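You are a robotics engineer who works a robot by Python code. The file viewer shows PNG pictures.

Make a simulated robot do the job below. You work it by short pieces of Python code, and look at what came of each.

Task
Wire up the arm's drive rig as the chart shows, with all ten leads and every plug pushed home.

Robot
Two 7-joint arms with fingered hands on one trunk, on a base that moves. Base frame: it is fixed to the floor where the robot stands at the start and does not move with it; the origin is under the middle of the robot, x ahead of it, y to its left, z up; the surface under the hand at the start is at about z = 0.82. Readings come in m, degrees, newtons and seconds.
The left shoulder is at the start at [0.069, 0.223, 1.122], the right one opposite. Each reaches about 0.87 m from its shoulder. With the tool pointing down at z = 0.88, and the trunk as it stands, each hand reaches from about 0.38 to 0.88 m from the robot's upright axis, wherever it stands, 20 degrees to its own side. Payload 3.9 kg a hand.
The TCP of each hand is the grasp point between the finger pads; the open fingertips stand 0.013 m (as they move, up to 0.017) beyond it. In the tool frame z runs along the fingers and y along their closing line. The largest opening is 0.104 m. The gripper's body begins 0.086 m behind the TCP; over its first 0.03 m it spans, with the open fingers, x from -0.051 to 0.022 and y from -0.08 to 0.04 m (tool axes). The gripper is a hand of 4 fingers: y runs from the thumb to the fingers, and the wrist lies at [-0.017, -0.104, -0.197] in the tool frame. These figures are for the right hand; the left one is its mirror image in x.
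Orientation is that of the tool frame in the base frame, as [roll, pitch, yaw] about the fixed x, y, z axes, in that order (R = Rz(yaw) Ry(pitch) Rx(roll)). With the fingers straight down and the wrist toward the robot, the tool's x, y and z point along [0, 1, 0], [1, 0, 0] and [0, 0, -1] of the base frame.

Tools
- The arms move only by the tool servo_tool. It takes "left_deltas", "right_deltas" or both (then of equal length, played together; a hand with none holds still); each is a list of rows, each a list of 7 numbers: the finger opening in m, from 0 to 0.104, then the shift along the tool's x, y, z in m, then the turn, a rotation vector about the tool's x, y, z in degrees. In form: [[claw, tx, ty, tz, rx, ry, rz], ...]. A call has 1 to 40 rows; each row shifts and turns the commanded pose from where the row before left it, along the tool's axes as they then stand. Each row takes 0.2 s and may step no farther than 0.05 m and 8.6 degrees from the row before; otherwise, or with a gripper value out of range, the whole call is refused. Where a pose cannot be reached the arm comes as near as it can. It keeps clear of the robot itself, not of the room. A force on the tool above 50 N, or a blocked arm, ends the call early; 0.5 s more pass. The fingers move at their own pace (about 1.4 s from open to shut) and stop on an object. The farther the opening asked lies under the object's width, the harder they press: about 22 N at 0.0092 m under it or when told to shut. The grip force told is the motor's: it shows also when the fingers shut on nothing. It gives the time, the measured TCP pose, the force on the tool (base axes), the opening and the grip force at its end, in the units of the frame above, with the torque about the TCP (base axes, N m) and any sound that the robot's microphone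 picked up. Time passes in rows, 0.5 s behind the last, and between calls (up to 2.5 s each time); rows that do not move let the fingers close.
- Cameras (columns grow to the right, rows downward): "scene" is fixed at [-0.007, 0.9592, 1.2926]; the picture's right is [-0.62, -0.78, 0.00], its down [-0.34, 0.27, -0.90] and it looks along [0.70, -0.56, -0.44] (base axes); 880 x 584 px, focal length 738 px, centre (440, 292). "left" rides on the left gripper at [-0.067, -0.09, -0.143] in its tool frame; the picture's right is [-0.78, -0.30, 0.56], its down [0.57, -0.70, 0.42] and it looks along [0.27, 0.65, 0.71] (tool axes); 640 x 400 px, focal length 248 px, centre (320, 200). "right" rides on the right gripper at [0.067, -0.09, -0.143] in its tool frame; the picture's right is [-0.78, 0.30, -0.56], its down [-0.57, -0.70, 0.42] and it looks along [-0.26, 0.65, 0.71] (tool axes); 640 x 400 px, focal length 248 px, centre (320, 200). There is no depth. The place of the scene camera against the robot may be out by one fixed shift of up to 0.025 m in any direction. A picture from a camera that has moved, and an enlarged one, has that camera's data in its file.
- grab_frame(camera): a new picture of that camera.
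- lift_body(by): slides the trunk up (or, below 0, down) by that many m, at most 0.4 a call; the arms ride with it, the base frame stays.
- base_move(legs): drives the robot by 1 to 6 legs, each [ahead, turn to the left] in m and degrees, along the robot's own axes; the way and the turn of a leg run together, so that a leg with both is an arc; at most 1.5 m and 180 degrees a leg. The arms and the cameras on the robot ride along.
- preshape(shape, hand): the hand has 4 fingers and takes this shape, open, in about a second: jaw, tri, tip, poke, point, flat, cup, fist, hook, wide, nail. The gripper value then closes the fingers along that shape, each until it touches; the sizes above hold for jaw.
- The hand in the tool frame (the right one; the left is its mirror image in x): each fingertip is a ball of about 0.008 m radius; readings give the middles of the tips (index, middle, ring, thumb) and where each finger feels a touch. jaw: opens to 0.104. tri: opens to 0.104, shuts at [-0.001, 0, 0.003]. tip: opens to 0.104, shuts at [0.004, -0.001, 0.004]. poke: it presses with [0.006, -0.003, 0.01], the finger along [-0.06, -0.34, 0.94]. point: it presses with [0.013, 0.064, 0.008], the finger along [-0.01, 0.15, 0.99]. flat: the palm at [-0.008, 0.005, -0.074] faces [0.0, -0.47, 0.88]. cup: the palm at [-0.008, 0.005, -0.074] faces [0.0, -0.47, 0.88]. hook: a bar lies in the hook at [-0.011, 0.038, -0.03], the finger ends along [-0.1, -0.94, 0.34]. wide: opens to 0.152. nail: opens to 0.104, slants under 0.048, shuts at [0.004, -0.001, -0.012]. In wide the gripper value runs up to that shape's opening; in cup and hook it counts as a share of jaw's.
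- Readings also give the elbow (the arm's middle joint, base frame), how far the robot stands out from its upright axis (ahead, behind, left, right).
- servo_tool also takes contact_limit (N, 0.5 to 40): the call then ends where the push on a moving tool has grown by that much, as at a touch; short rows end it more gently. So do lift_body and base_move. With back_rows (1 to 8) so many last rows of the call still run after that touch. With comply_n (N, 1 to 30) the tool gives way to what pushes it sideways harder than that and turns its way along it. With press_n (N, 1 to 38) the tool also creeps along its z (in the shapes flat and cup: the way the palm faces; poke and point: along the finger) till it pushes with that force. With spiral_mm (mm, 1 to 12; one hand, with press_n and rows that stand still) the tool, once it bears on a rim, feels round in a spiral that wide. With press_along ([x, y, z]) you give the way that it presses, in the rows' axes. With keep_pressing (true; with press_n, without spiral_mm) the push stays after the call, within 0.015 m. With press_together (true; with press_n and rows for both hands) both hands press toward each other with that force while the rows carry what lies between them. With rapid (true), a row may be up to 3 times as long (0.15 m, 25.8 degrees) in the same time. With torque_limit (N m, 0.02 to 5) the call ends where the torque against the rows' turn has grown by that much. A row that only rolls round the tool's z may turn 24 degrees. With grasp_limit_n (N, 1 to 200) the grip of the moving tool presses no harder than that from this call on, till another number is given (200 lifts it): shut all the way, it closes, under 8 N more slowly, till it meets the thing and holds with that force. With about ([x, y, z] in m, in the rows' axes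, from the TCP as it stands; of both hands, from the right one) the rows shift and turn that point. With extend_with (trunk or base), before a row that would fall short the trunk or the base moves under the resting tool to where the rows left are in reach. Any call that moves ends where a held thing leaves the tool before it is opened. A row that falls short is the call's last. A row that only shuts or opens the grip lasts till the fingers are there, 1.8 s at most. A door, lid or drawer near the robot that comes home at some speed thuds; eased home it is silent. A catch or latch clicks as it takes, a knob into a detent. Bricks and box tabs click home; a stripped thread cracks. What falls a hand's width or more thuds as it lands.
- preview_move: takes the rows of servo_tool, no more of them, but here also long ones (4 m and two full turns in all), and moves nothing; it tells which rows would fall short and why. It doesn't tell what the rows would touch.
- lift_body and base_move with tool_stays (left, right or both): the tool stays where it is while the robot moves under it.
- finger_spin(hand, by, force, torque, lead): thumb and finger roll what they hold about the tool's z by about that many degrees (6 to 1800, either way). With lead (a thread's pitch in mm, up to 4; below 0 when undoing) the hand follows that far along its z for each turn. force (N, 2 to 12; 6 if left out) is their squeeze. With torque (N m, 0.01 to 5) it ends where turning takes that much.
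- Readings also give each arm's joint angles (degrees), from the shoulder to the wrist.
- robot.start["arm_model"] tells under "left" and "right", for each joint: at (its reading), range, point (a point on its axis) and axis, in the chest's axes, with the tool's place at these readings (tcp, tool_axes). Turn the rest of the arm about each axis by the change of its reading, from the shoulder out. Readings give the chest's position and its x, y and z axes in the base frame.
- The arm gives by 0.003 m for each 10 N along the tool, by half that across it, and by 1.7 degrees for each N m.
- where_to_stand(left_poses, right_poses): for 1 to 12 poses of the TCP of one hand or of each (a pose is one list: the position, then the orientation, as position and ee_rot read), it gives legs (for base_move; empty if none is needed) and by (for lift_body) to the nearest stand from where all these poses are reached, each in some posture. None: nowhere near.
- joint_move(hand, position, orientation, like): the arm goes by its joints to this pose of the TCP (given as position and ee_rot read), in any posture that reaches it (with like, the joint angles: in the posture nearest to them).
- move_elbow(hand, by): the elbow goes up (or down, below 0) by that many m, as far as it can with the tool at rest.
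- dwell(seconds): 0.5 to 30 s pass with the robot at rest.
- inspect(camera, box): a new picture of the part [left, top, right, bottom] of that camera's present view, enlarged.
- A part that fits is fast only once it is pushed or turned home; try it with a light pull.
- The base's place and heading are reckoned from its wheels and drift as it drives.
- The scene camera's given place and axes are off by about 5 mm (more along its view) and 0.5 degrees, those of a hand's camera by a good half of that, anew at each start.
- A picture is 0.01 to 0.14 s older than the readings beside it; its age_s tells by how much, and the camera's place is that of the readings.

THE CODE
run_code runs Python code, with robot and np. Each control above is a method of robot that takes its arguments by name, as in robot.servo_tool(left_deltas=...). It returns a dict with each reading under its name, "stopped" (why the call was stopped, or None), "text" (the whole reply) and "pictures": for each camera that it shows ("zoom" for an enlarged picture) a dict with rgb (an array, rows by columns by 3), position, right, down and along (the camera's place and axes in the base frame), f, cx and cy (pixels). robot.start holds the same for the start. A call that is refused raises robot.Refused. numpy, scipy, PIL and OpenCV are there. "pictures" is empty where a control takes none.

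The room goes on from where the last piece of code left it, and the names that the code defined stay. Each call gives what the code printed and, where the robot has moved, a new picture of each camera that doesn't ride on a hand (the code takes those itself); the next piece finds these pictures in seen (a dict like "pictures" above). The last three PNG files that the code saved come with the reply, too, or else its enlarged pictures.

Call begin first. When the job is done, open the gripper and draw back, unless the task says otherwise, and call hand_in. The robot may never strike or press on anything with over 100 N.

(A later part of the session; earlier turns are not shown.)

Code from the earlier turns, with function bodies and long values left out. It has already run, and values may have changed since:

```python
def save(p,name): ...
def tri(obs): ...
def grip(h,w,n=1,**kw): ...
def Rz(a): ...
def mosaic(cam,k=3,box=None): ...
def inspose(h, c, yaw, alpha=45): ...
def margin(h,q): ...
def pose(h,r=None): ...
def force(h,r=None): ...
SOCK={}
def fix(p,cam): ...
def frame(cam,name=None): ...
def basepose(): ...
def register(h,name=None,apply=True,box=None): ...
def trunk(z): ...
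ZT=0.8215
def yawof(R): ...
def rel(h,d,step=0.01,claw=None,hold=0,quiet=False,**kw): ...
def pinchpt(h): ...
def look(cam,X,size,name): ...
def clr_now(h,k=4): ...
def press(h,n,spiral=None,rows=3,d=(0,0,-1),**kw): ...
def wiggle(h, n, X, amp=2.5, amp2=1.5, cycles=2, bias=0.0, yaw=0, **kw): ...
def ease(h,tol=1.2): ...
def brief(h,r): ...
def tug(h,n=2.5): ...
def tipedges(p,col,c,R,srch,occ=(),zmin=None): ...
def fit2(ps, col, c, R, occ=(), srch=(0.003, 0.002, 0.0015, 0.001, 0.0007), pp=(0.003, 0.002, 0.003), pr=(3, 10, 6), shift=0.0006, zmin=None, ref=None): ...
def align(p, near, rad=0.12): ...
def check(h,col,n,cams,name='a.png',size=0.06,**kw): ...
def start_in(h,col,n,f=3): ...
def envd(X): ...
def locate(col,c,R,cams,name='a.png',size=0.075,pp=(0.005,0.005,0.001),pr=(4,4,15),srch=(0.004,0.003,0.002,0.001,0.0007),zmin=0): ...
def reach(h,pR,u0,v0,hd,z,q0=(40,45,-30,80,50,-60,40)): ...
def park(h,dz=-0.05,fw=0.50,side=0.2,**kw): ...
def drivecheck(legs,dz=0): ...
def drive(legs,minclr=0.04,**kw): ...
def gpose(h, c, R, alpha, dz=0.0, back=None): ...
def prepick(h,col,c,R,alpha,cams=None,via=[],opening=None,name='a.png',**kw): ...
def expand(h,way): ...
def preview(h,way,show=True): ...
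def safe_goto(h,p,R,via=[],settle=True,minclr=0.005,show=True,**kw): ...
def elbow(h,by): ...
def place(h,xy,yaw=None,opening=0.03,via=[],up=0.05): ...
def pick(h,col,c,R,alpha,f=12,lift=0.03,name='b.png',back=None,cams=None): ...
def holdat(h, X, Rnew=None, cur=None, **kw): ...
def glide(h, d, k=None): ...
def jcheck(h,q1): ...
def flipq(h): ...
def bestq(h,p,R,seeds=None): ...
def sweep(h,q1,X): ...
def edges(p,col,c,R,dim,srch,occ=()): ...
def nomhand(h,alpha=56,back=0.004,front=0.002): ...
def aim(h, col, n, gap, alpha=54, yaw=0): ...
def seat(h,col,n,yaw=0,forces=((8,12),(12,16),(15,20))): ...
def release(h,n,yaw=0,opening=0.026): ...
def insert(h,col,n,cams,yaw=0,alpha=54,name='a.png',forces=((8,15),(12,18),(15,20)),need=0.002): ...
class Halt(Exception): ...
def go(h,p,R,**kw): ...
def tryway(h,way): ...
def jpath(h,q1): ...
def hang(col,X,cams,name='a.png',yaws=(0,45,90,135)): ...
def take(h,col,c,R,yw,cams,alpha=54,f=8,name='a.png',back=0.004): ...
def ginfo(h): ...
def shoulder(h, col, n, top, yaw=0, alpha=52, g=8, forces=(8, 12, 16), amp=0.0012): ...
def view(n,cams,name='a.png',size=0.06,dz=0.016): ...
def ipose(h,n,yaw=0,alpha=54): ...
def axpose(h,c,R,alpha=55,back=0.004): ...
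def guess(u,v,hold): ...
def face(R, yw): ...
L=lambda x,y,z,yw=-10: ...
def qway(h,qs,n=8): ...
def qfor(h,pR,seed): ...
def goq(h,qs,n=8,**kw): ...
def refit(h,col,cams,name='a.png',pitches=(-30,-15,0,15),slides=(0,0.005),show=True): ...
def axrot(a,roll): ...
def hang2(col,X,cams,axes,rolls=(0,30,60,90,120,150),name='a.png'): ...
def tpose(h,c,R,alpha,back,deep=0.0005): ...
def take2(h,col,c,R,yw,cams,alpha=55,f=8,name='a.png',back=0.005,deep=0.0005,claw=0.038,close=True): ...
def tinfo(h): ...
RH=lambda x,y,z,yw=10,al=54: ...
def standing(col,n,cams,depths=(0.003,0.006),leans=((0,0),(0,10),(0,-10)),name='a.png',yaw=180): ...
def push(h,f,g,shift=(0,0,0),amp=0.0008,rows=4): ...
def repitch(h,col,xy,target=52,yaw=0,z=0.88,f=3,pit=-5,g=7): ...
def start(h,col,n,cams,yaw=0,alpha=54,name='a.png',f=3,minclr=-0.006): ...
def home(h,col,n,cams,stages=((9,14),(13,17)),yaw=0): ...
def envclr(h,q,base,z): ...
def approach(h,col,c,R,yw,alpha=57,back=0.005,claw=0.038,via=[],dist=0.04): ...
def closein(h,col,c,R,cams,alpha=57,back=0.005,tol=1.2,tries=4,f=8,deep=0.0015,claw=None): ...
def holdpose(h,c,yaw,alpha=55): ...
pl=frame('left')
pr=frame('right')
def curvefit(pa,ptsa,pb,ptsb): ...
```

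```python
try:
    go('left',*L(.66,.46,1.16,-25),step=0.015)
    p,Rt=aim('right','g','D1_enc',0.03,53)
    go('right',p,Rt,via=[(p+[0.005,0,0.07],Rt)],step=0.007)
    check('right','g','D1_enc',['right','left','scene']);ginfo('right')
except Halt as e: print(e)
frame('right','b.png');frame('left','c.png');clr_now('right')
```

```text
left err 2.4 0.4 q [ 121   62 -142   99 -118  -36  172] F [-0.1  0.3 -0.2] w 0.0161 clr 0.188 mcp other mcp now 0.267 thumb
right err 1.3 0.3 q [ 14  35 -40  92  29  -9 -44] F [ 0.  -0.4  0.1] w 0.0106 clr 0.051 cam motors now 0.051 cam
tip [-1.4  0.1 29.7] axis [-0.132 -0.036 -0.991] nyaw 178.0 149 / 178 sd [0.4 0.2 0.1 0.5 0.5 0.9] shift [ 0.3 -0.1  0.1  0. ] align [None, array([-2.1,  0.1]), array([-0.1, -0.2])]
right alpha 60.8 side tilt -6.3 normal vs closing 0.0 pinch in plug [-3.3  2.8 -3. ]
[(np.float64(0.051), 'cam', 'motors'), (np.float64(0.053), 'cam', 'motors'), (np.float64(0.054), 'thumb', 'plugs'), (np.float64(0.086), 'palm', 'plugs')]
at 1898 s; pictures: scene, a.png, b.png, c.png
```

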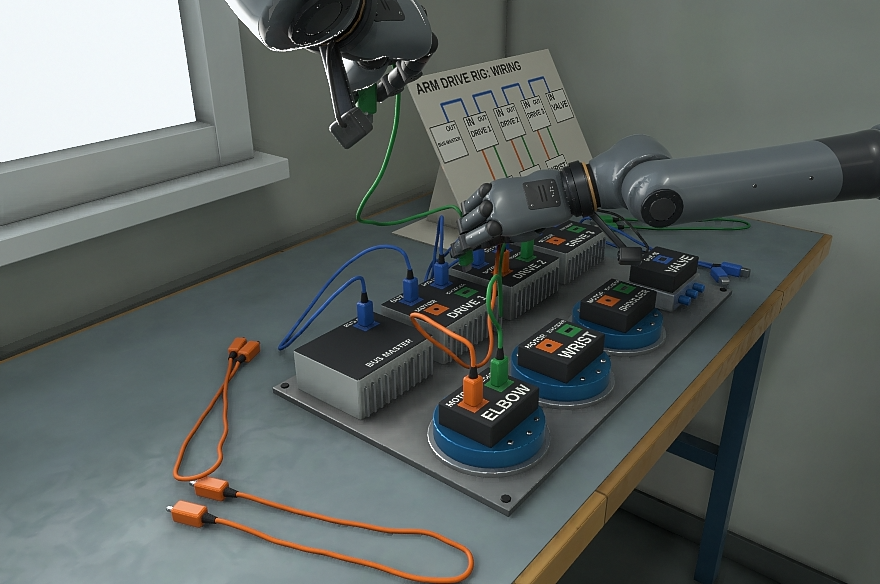

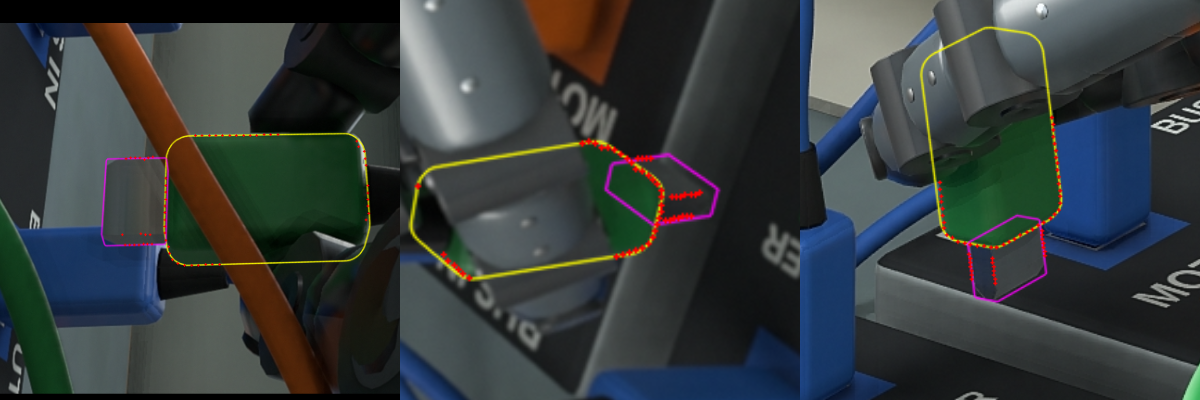

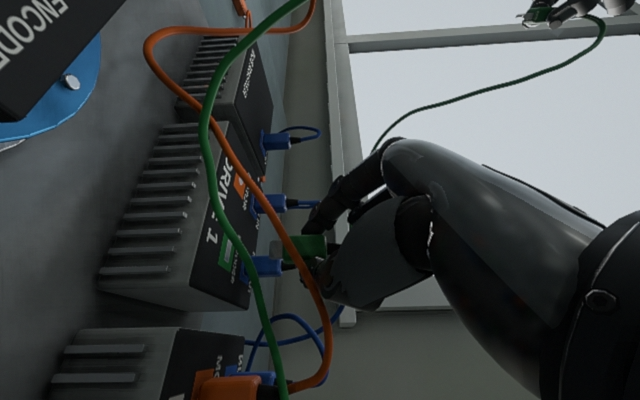

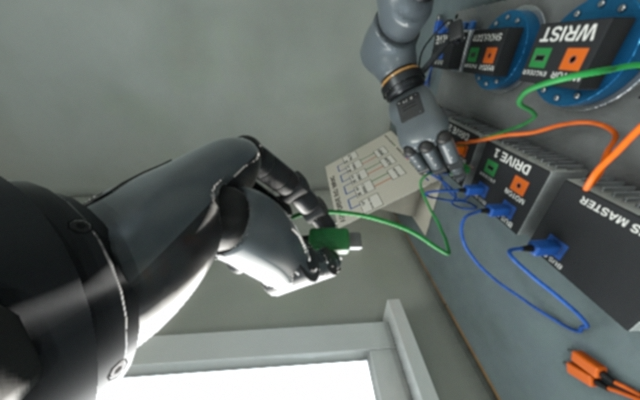

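```python
CAMS=['right','left','scene']
out=start('right','g','D1_enc',CAMS,alpha=53)
view('D1_enc',CAMS,'b.png',size=0.03,dz=0.004)
```

```text
right err 0.8 0.3 q [ 18  38 -46  88  35  -2 -44] F [-0.4  0.3  0.4] w 0.0106 clr 0.029 cam motors now 0.03 cam
tip [ 1.3 -0.4 11.8] axis [-0.135 -0.002 -0.991] nyaw -179.5 150 / 178 sd [0.4 0.2 0.1 0.6 0.5 0.9] shift [ 0.5  0.   0.  -0. ] align [array([0., 0.]), array([-2.1,  0. ]), array([-0. , -0.2])]
tip [-0.2 -0.3  5.1] axis [-0.13   0.009 -0.992] nyaw -179.1 142 / 169 sd [0.4 0.2 0.1 0.5 0.5 0.9] shift [ 1.1 -0.3 -0.2  0.8] align [None, array([-2.2,  0.2]), array([-0.1, -0.2])]
[(np.float64(0.022), 'cam', 'motors'), (np.float64(0.024), 'cam', 'motors')]
right p [0.7002 0.2497 0.9117] F [1.1 0.3 2.8] w 0.0106 g 9.9 i--t stop  {}
moved mm [-3.4 -1.3 -4.5] planned [-3.3  0.6  0. ]
tip [ 0.3 -0.9 -1.9] axis [-0.029  0.003 -1.   ] nyaw -178.2 118 / 134 sd [0.4 0.2 0.1 0.5 0.5 1. ] shift [ 0.4 -0.3 -0.1  0.1] align [None, array([-2.1,  0.1]), array([-0.1, -0.2])]
[(np.float64(0.015), 'cam', 'motors'), (np.float64(0.017), 'cam', 'motors')]
at 1904 s; pictures: scene, a.png, b.png
```

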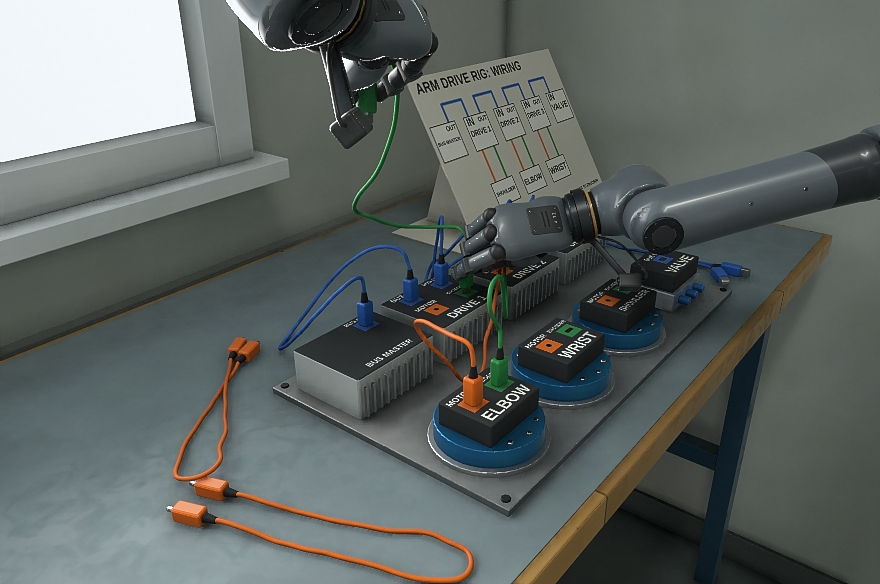

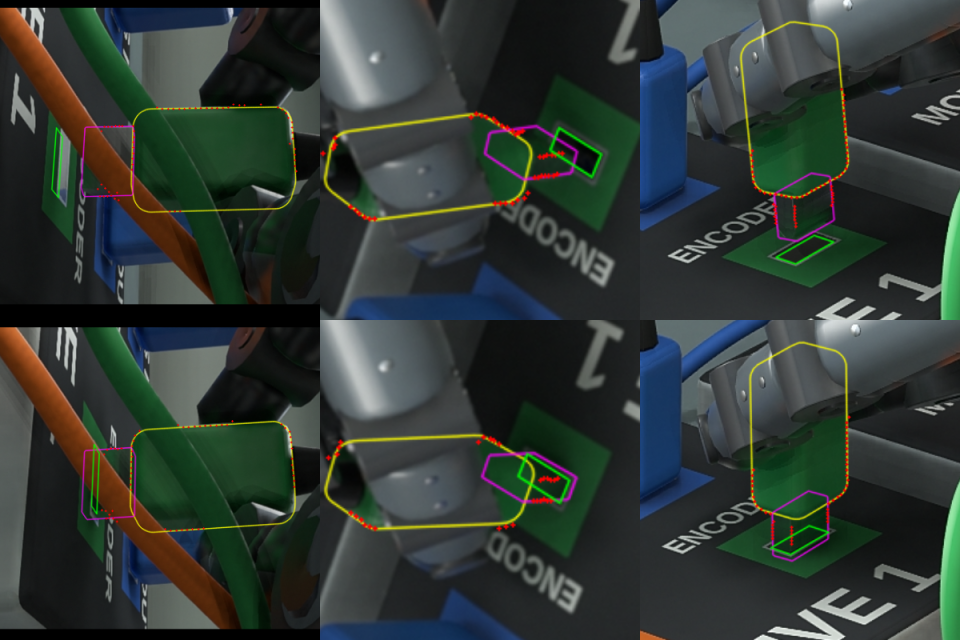

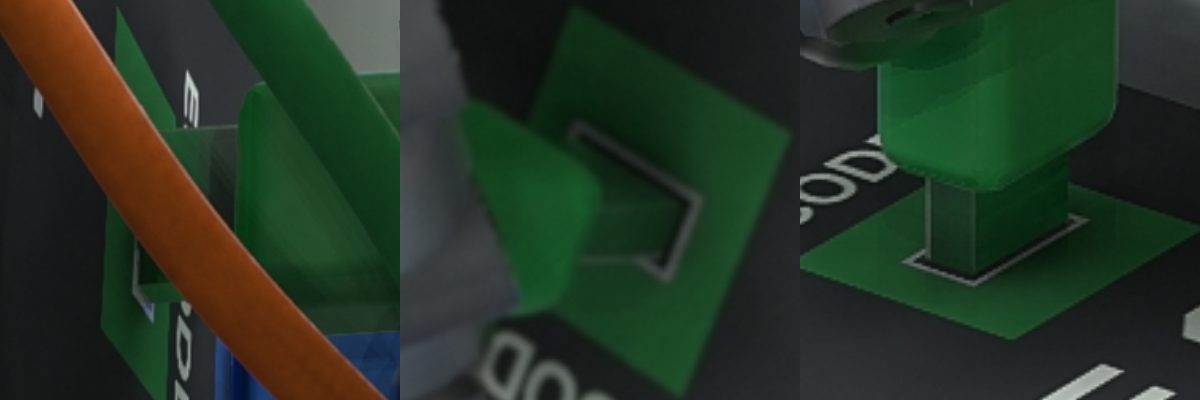

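```python
print(home('right','g','D1_enc',CAMS))
```

```text
right p [0.6981 0.2511 0.9076] F [1.  2.4 8.5] w 0.0091 g 14.2 i--t stop  {}
moved mm [-2.   1.3 -4.1]
[54, 64, 23, 32]
tip [ 0.1 -1.  -3.8] axis [-0.019 -0.058 -0.998] nyaw -177.5 78 / 92
[(np.float64(0.01), 'cam', 'motors'), (np.float64(0.012), 'cam', 'motors')]
right p [0.6973 0.2503 0.9031] F [ 1.6  5.1 11. ] w 0.0093 g 17.1 i--t stop  {}
moved mm [-0.8 -0.8 -4.5]
[35, 1, 32, 39]
tip [  2.3  -3.9 -10.1] axis [-0.002 -0.082 -0.997] nyaw 178.6 45 / 51
[(np.float64(0.005), 'cam', 'motors'), (np.float64(0.007), 'cam', 'motors')]
None
at 1914 s; pictures: scene, a.png
```

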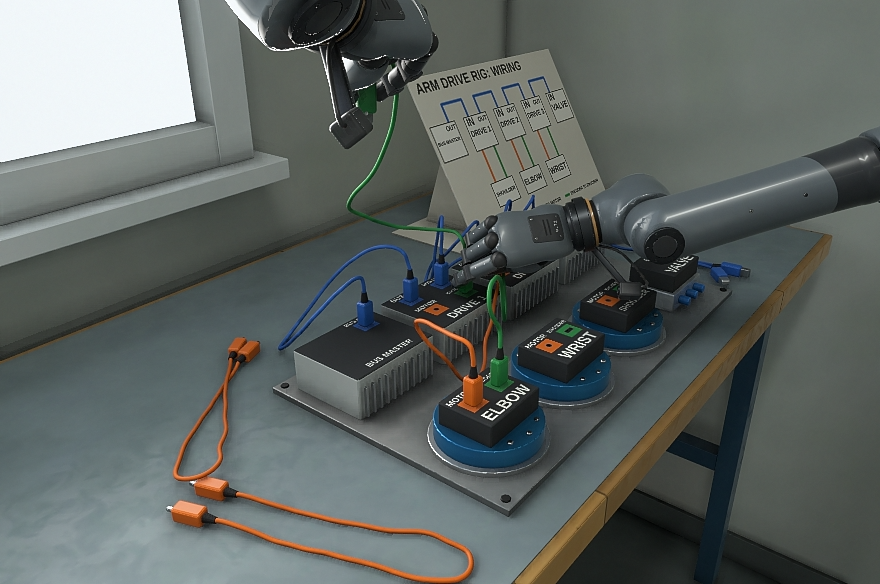

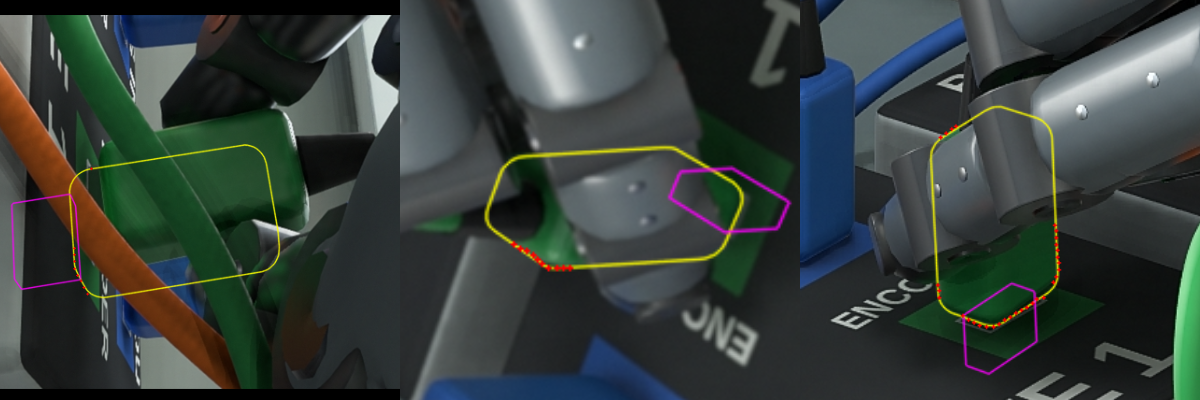

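```python
ease('right');grip('right',0.028,2,quiet=True)
try: go('right',*inspose('right',SOCK['D1_enc']+[-0.002,0,0.05],0,50),step=0.005,minclr=-0.005)
except Halt as e: print(e)
c,R=standing('g','D1_enc',CAMS,depths=(0.004,0.007),leans=((0,0),(0,-6),(0,6)))
```

```text
eased F [1.6 4.5 0.7] [0.6984 0.2496 0.9049]
right err 1.6 0.2 q [ 18  38 -45  93  31 -12 -42] F [-0.2 -0.2 -0. ] w 0.0287 clr 0.054 thumb plugs now 0.052 thumb
[99, 98, 99, 100, 102, 102]
tip [-0.4  0.3 -6.9] axis [ 0.022 -0.001 -1.   ] nyaw -178.8 135 / 168
at 1925 s; pictures: scene, a.png
```

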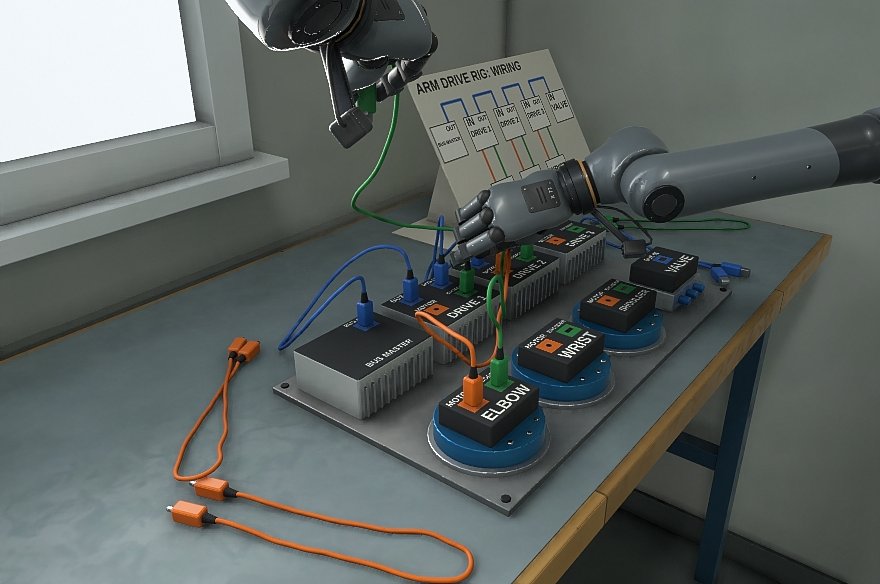

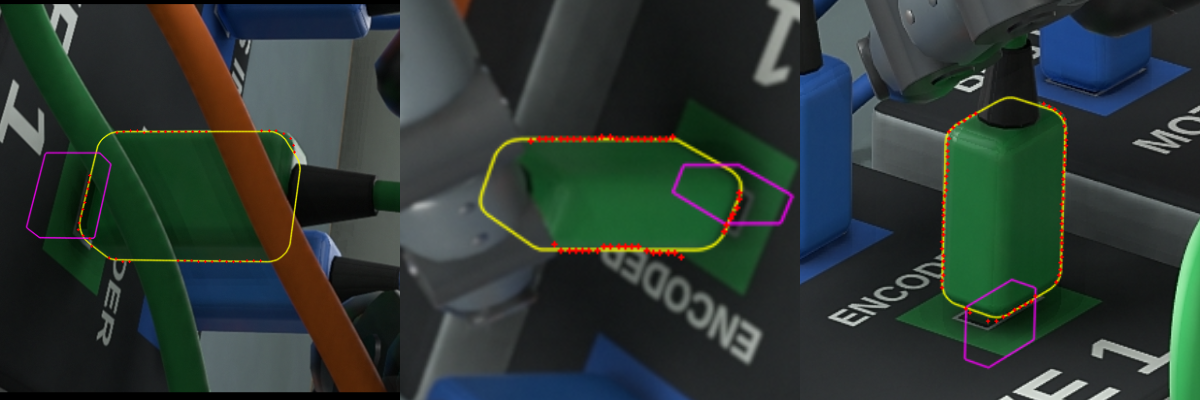

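```python
def toppress(h,col,n,top,yaw=0,alpha=50,forces=(7,11,15),off=0.003):
    s=1 if h=='right' else -1;sd=Rz(yaw)@[0,s,0]
    p,Rt=inspose(h,[top[0],top[1],top[2]+0.0125],yaw,alpha)
    if not safe_goto(h,p,Rt,step=0.005,minclr=-0.02,claw=0.026,show=False): return None
    r=grip(h,0,2,grasp_limit_n=10,quiet=True)
    for k in range(2):
        i,t=pinchpt(h);e=SOCK[n]+sd*off-i;e[2]=0
        if np.linalg.norm(e)>0.0008: rel(h,e,step=0.002,hold=2,quiet=True)
    i,t=pinchpt(h);print('index',((i-SOCK[n])*1000).round(1),'thumb',((t-SOCK[n])*1000).round(1),'F',force(h).round(1))
    for f in forces:
        i,t=pinchpt(h);e=SOCK[n]+sd*off-i;e[2]=0
        r=push(h,f,14,np.clip(e,-0.0015,0.0015),amp=0.0005)
        i,t=pinchpt(h);print('f',f,'index',((i-SOCK[n])*1000).round(1),'thumb',((t-SOCK[n])*1000).round(1))
        if 'heard' in r or r['stopped']: break
    return r.get('heard')
print(toppress('right','g','D1_enc',c-R[:,0]*0.015))
view('D1_enc',CAMS)
```

```text
index [ 0.6  2.2 43.6] thumb [  1.9 -16.1  45.7] F [-0.2  2.3 -0.2]
right p [0.6952 0.2489 0.9277] F [0.3 1.6 7.2] w 0.0 g 13.8 i--t stop  {}
moved mm [-3.5  1.  -2.6]
f 7 index [-2.8  3.2 41. ] thumb [ -0.5 -13.8  44.8]
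right p [0.6989 0.2504 0.9268] F [ 0.1  1.8 10.6] w 0.0 g 13.7 i--t stop  {}
moved mm [ 3.7  1.4 -0.9]
f 11 index [ 0.9  4.6 40.1] thumb [  2.6 -12.7  45.8]
right p [0.6968 0.2515 0.9232] F [-1.4  3.8 14.2] w 0.0 g 14.2 i--t stop  {'heard': 'snap'}
moved mm [-2.1  1.1 -3.6]
f 15 index [-1.2  5.8 36.5] thumb [  1.9 -11.4  42.5]
snap
at 1941 s; pictures: scene, a.png
```

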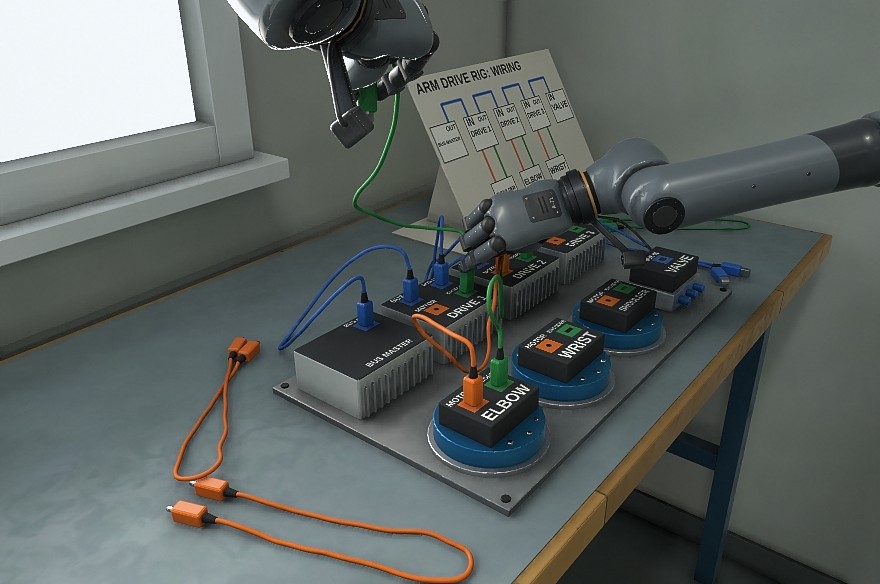

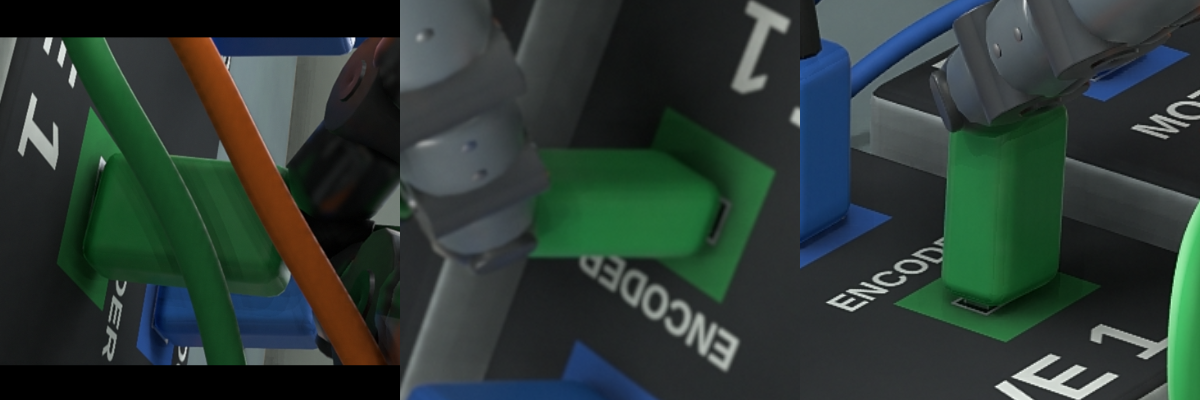

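```python
release('right','D1_enc',opening=0.027)
try:
    go('right',*RH(.60,-0.08,1.10,35,45),via=[RH(.62,.2,1.06,5,50)],step=0.02)
    way=[L(.65,.30,1.20,-25),L(.62,.12,1.10,-30),L(.615,.08,1.00,-30)]
    if tryway('left',way): go('left',*way[-1],via=way[:-1],step=0.012)
except Halt as e: print(e)
frame('right','b.png');frame('left','c.png');clr_now('left')
```

```text
eased F [-1.2  4.4  0.7] [0.6959 0.2488 0.9262]
right p [0.6358 0.2458 1.0003] F [-0.2  0.5 -0.2] w 0.0278 g 0.1  stop  {}
right err 3.3 0.5 q [  65   87 -108   62    8   83    6] F [-0.   0.  -0.3] w 0.0278 clr 0.146 thumb motors now 0.173 fore
every row is in reach (np.float64(0.116), 'cam', 'motors') [  89.    4. -117.   55.  -84.  -19.  141.]
left err 2.6 0.3 q [  89    4 -116   55  -85  -19  141] F [-0.   0.  -0.4] w 0.013 clr 0.116 cam motors now 0.117 cam
[(np.float64(0.117), 'cam', 'motors'), (np.float64(0.119), 'cam', 'motors'), (np.float64(0.128), 'thumb', 'motors'), (np.float64(0.147), 'palm', 'motors')]
at 1964 s; pictures: scene, b.png, c.png
```

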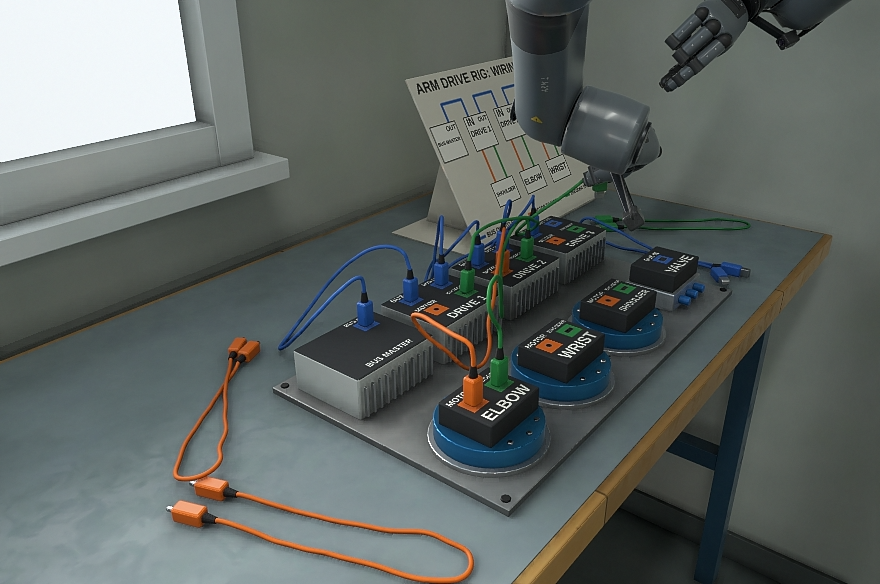

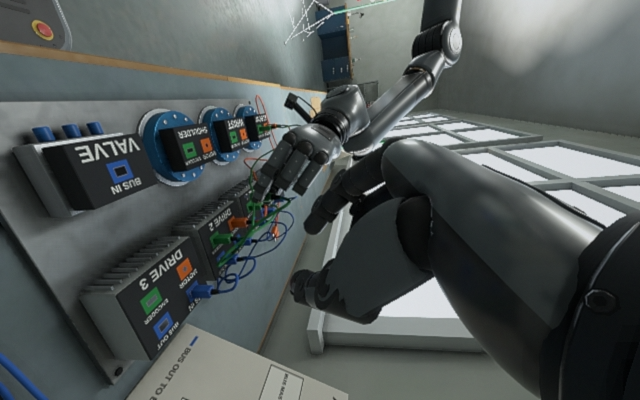

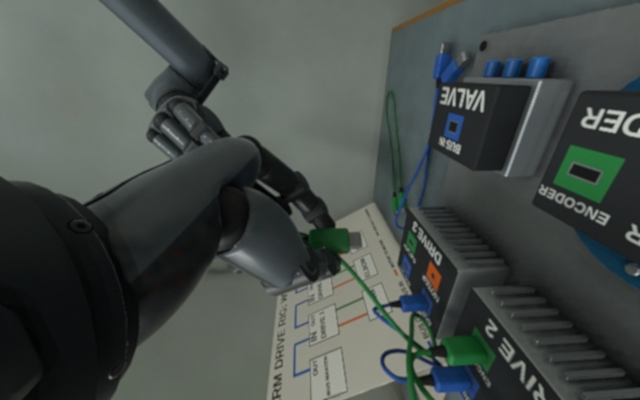

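```python
look('scene',[0.68,0.16,0.93],220,'a.png');look('right',[0.68,0.14,0.93],150,'b.png')
m=fix(mosaic('left',3,[320,133,533,400]),'left');save(m,'c.png')
```

```text
at 1964 s; pictures: a.png, b.png, c.png
```

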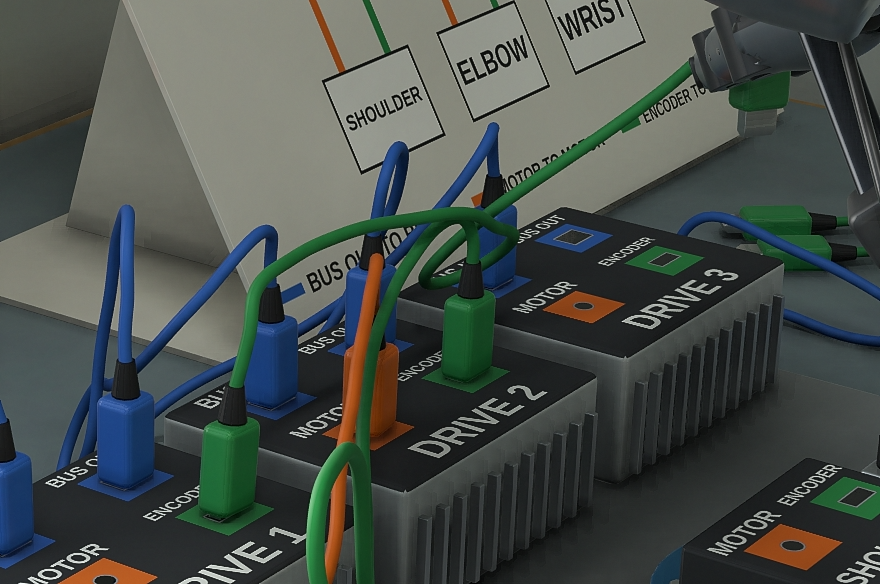

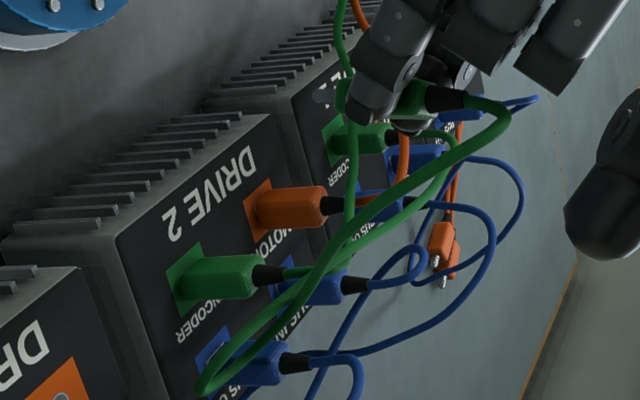

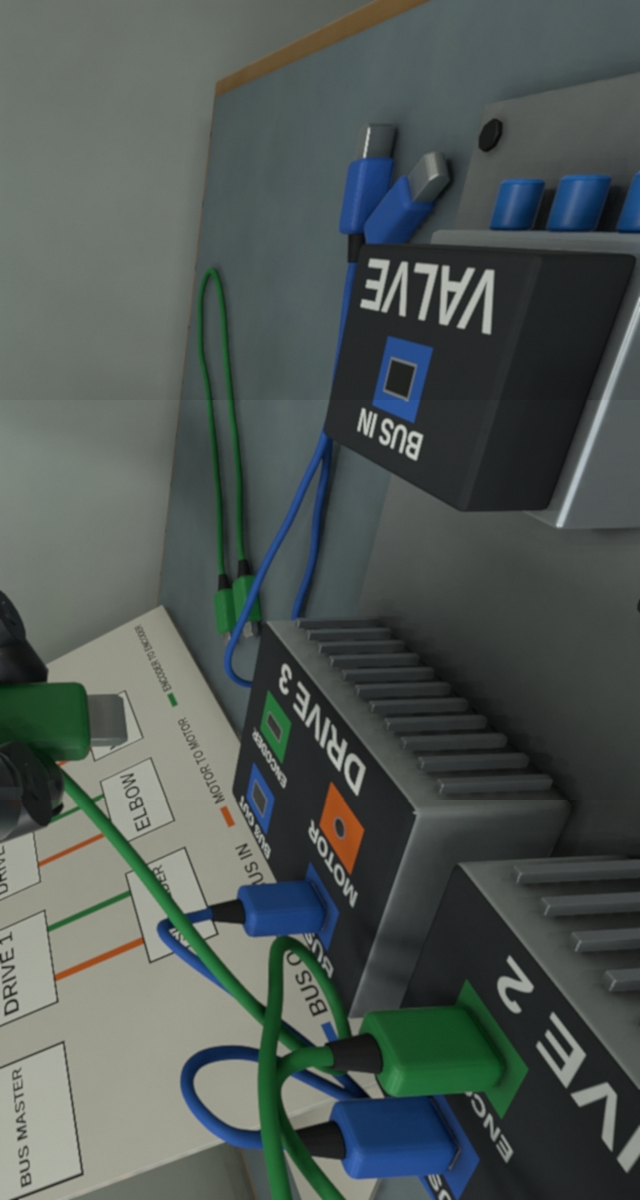

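```python
try:
    go('left',*L(.52,.14,1.22,-20),via=[L(.60,.10,1.12,-25)],step=0.012)
    look('scene',[0.64,0.18,0.98],300,'a.png')
    go('left',*L(.50,.10,1.02,-10),step=0.01)
    go('left',*aim('left','g','S_enc',0.035,55),step=0.01)
    go('right',*RH(.60,-0.08,1.06,40,45),step=0.02)
    register('right')
    c,R=refit('left','g',['left','right'],'c.png',pitches=(-12,0,12),slides=(0,))
except Halt as e: print(e)
frame('right','b.png');clr_now('left')
```

```text
left err 3.6 0.5 q [ 132   27 -124  113  -17  -35  104] F [-0.4  0.5 -0.3] w 0.013 clr 0.147 cam motors now 0.344 thumb
left err 0.5 0.3 q [  94    4 -120   93  -12  -57   81] F [ 0.4 -0.2 -0.2] w 0.0141 clr 0.15 thumb motors now 0.15 thumb
left err 2.0 0.3 q [  74    1 -119   75  -19  -57   77] F [-0.3 -0.2 -0.4] w 0.0141 clr 0.065 thumb motors now 0.066 thumb
right err 0.5 0.2 q [  61   79 -110   51    9   90    0] F [-0.4  0.  -0.2] w 0.0278 clr 0.15 fore wallR now 0.165 fore
register right 6 shift mm [ 1.6  0.2 -0.5] yaw -0.13 max res 0.22
[63, 63, 12]
left alpha 69.0 side tilt 0.1 normal vs closing 0.0 pinch in plug [-2.6 -1.8 -0.7]
[(np.float64(0.066), 'thumb', 'motors'), (np.float64(0.088), 'palm', 'motors'), (np.float64(0.1), 'mcp', 'motors'), (np.float64(0.109), 'fore', 'motors')]
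at 1981 s; pictures: scene, a.png, c.png, b.png
```

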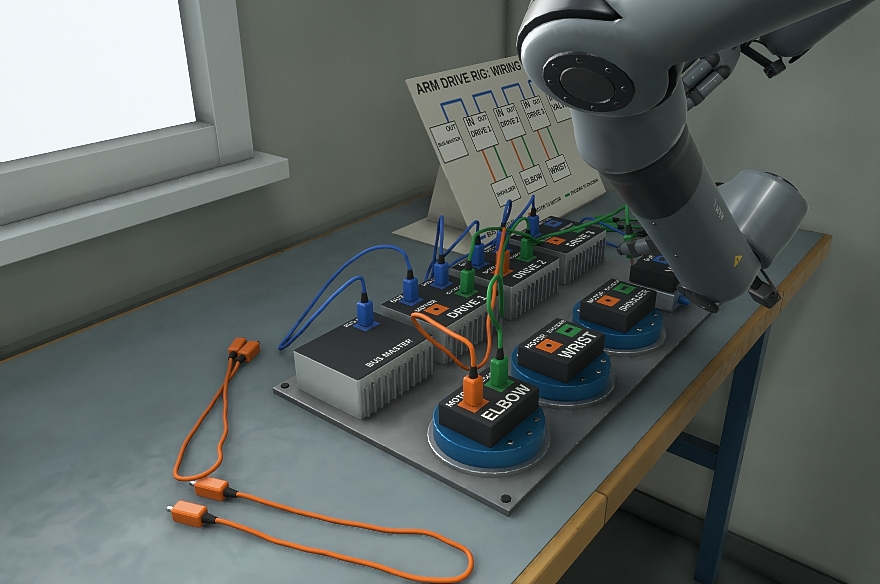

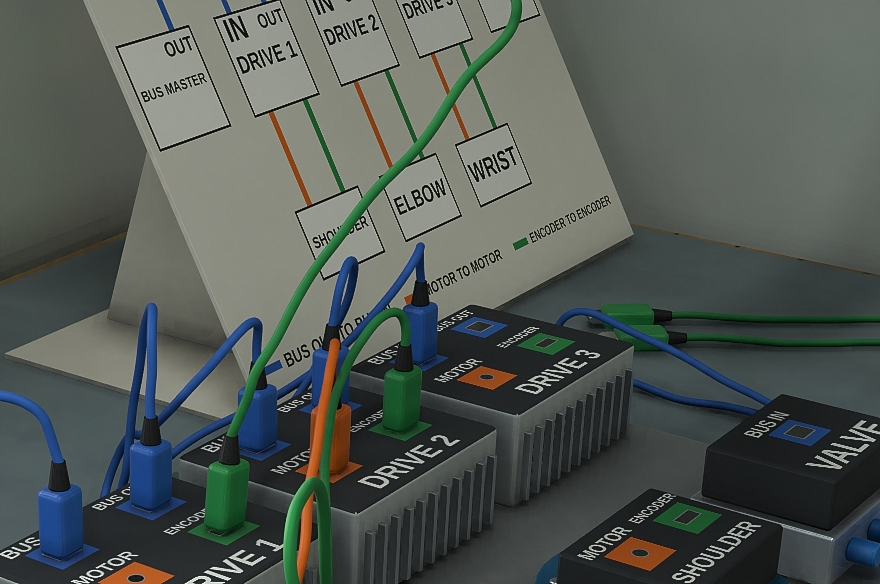

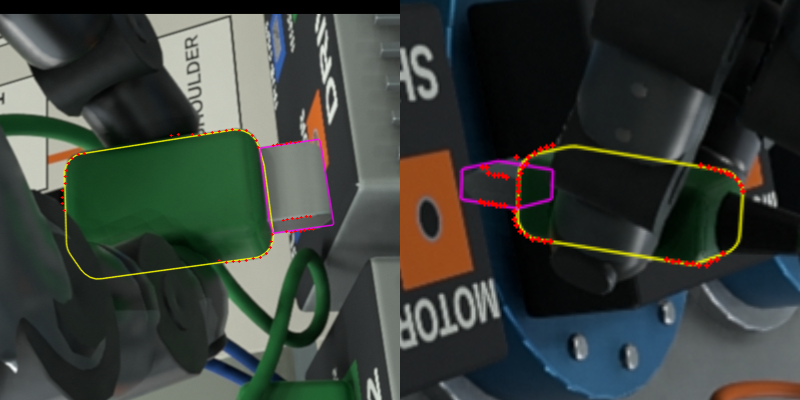

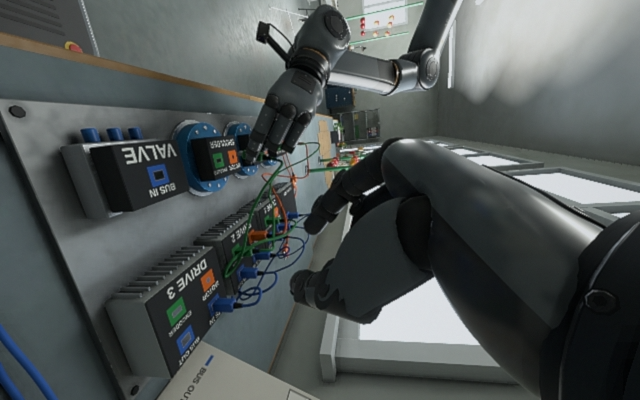

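```python
CAMS=['left','right','scene']
out=start('left','g','S_enc',CAMS,alpha=61)
view('S_enc',CAMS,'b.png',size=0.03,dz=0.004)
```

```text
left err 2.0 0.4 q [  67   -2 -120   66  -28  -58   76] F [ 0.  -0.1 -0.2] w 0.0137 clr 0.039 thumb motors now 0.038 thumb
tip [ 0.6  2.5 11.7] axis [-0.144  0.009 -0.989] nyaw -177.0 123 / 156 sd [0.4 0.2 0.2 0.6 0.3 1. ] shift [-0.1  0.3  0.1  0. ] align [array([-0.1, -0.1]), array([-0.8, -1.2]), array([-0.3, -0.2])]
tip [-0.6 -1.2  3.5] axis [-0.126 -0.009 -0.992] nyaw 178.5 115 / 137 sd [0.4 0.3 0.2 0.8 0.4 1.2] shift [-0.4 -0.5 -1.   0.3] align [None, None, array([-0.2, -0.2])]
[(np.float64(0.029), 'thumb', 'motors'), (np.float64(0.049), 'palm', 'motors')]
left p [0.5447 0.1237 0.9083] F [ 0.4 -1.1  2.3] w 0.0134 g 8.1 i--t stop  {}
moved mm [-3.7  1.6 -5.3] planned [-2.8  0.9  0. ]
tip [-0.8  1.4 -1.5] axis [-0.037  0.011 -0.999] nyaw 180.0 119 / 136 sd [0.4 0.3 0.1 0.6 0.3 1. ] shift [-0.  -0.1 -0.6 -0.2] align [None, None, array([-0.2, -0.2])]
[(np.float64(0.024), 'thumb', 'motors'), (np.float64(0.045), 'palm', 'motors')]
at 1988 s; pictures: scene, a.png, b.png
```

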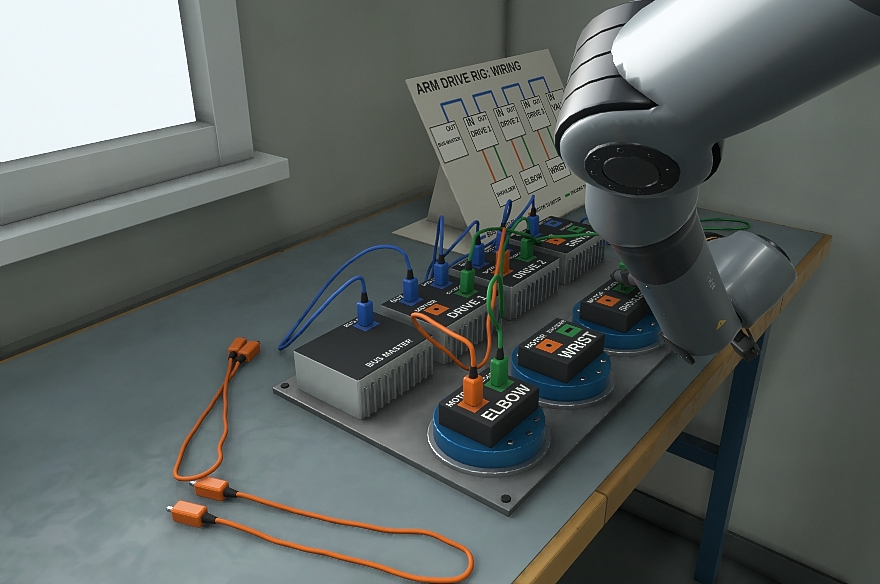

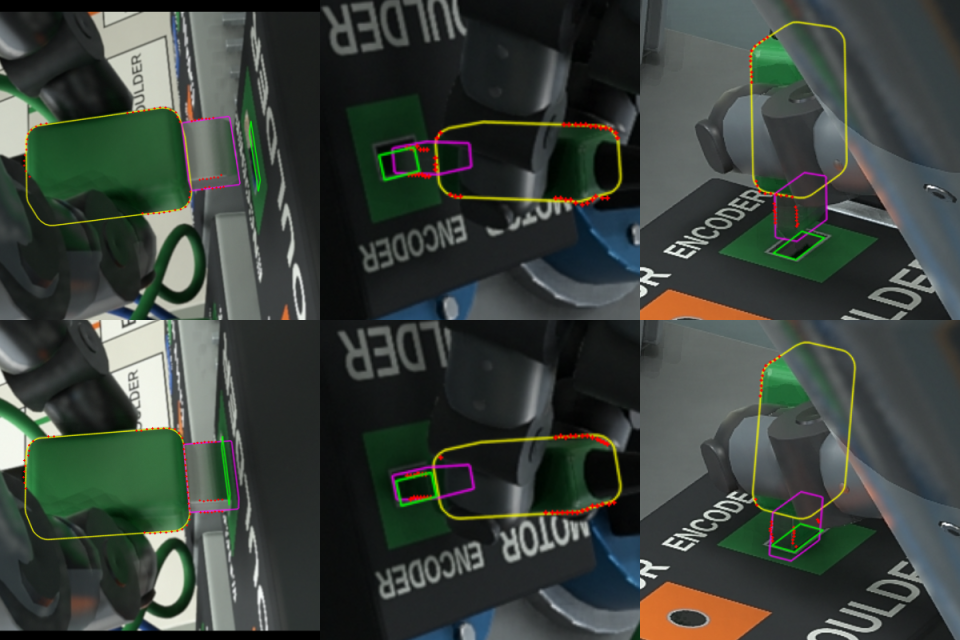

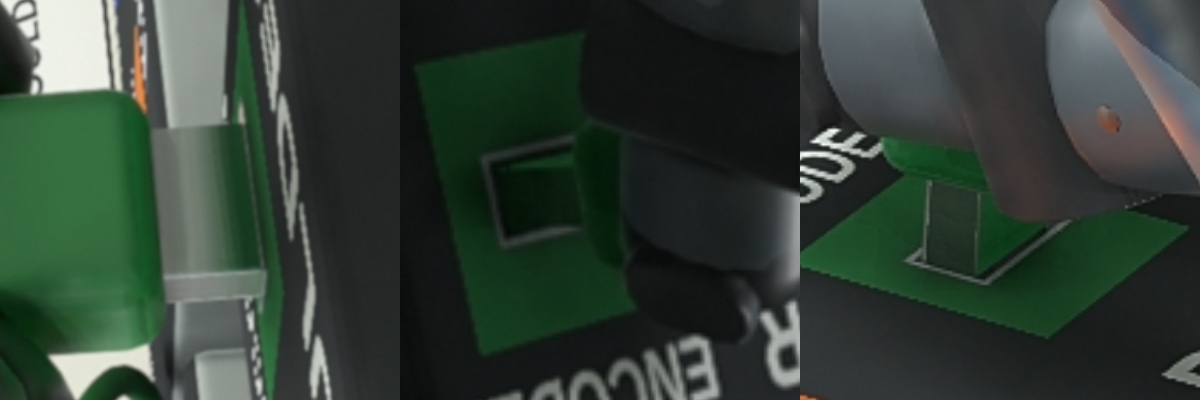

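```python
print(home('left','g','S_enc',CAMS))
```

```text
left p [0.5439 0.1232 0.9049] F [ 0.5 -2.4  8.5] w 0.0121 g 13.9 i--t stop  {}
moved mm [-0.7 -0.4 -3.4]
[65, 72, 25, 12]
tip [-0.1 -0.7 -3.9] axis [-0.002  0.009 -1.   ] nyaw -179.9 89 / 106
[(np.float64(0.019), 'thumb', 'motors'), (np.float64(0.041), 'palm', 'motors')]
left p [0.5446 0.1244 0.8996] F [ 1.1 -1.9 12.7] w 0.0124 g 17.4 i--t stop  {'heard': 'snap'}
moved mm [ 0.7  1.2 -5.3]
[11, 7, 60, 66]
tip [-1.7 -0.1 -9.1] axis [-0.028  0.003 -1.   ] nyaw -179.9 75 / 84
[(np.float64(0.013), 'thumb', 'motors'), (np.float64(0.036), 'palm', 'motors')]
snap
at 1995 s; pictures: scene, a.png
```

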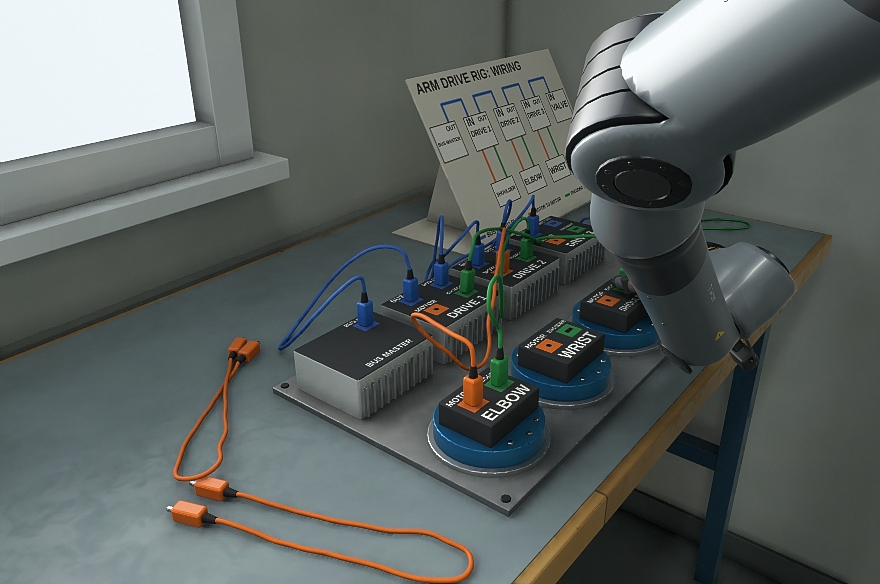

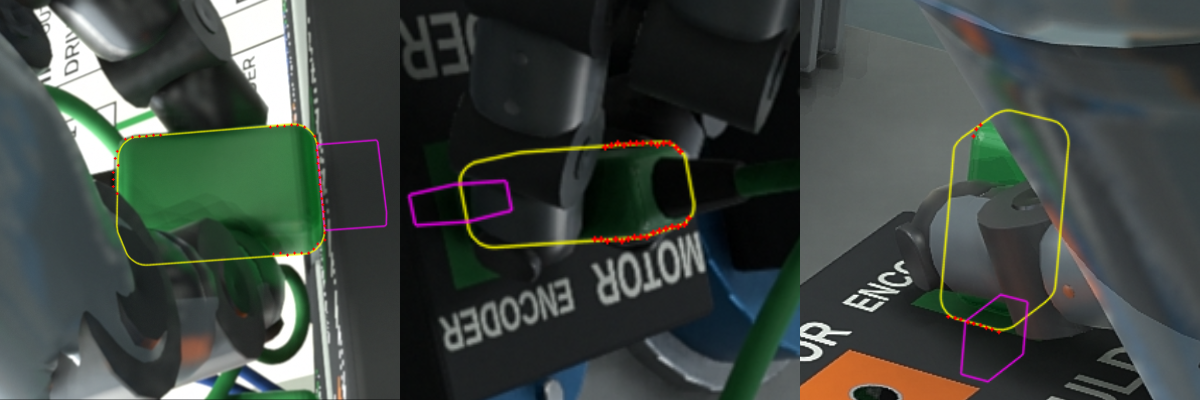

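```python
release('left','S_enc',opening=0.027)
try:
    go('left',*L(.56,.42,1.14,-10),via=[L(.50,.2,1.08,-5)],step=0.025)
    go('right',*RH(.56,.05,1.20,10,50),step=0.025)
except Halt as e: print(e)
cA,RA,iA=locate('o',[0.685,0.678,ZT+0.0073],22,['scene'],'a.png')
cB,RB,iB=locate('o',[0.6975,0.643,ZT+0.0073],22,['scene'],'b.png')
b=basepose()
for (u0,v0,hd) in ((0.137,0.374,5),(0.13,0.40,20),(0.11,0.42,35)):
    for z in (1.2,1.3):
        best=None
        for q0 in ((40,45,-30,80,50,-60,40),(40,10,-30,70,-20,-90,130),(40,20,-30,70,-30,-70,60)):
            q,e=reach('left',gpose('left',cA,Rz(yawof(RA)),57),u0,v0,hd,z,q0)
            if e<2 and (best is None or margin('left',np.array(q))>margin('left',np.array(best))): best=q
        print(u0,v0,hd,z,best,best and margin('left',np.array(best)),best and envclr('left',best,(u0,v0,hd),z))
```

```text
eased F [ 1.3 -4.1 -0.9] [0.5444 0.1245 0.9026]
left p [0.4846 0.1253 0.9766] F [-0.3 -0.1  0.4] w 0.0276 g 0.0  stop  {}
left err 1.9 0.5 q [ 70  84 -97 131 -42 -20  69] F [-0.1 -0.3  0.3] w 0.0276 clr 0.13 thumb motors now 0.229 thumb
right err 1.8 0.4 q [  72  121 -102  124   14   32   12] F [0.3 0.  0. ] w 0.0278 clr 0.185 fore wallR now 0.279 elbow
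plug [0.6841 0.6758 0.8293] yaw 20.3 pitch/roll [0.2 0.1] 80 / 88 sd [1.  0.5 0.9 2.  1.2 0.9]
plug [0.6971 0.6434 0.8291] yaw 19.7 pitch/roll [-0.5 -0.1] 72 / 79 sd [1.  0.6 0.9 2.1 1.4 1. ]
0.137 0.374 5 1.2 [14, -10, -9, 86, -48, -100, 140] 13.0 (0.013, 'fore', 'plugs')
0.137 0.374 5 1.3 [13, -7, -11, 71, -45, -89, 151] 16.0 (0.03, 'fore', 'plugs')
0.13 0.4 20 1.2 [27, -13, -26, 67, -38, -101, 149] 10.0 (0.028, 'fore', 'plugs')
0.13 0.4 20 1.3 [28, -13, -29, 50, -35, -89, 161] 10.0 (0.029, 'fore', 'plugs')
0.11 0.42 35 1.2 [53, -20, -53, 39, -4, -96, 165] 3.0 (0.031, 'fore', 'plugs')
0.11 0.42 35 1.3 None None None
at 2010 s; pictures: scene, a.png, b.png
```

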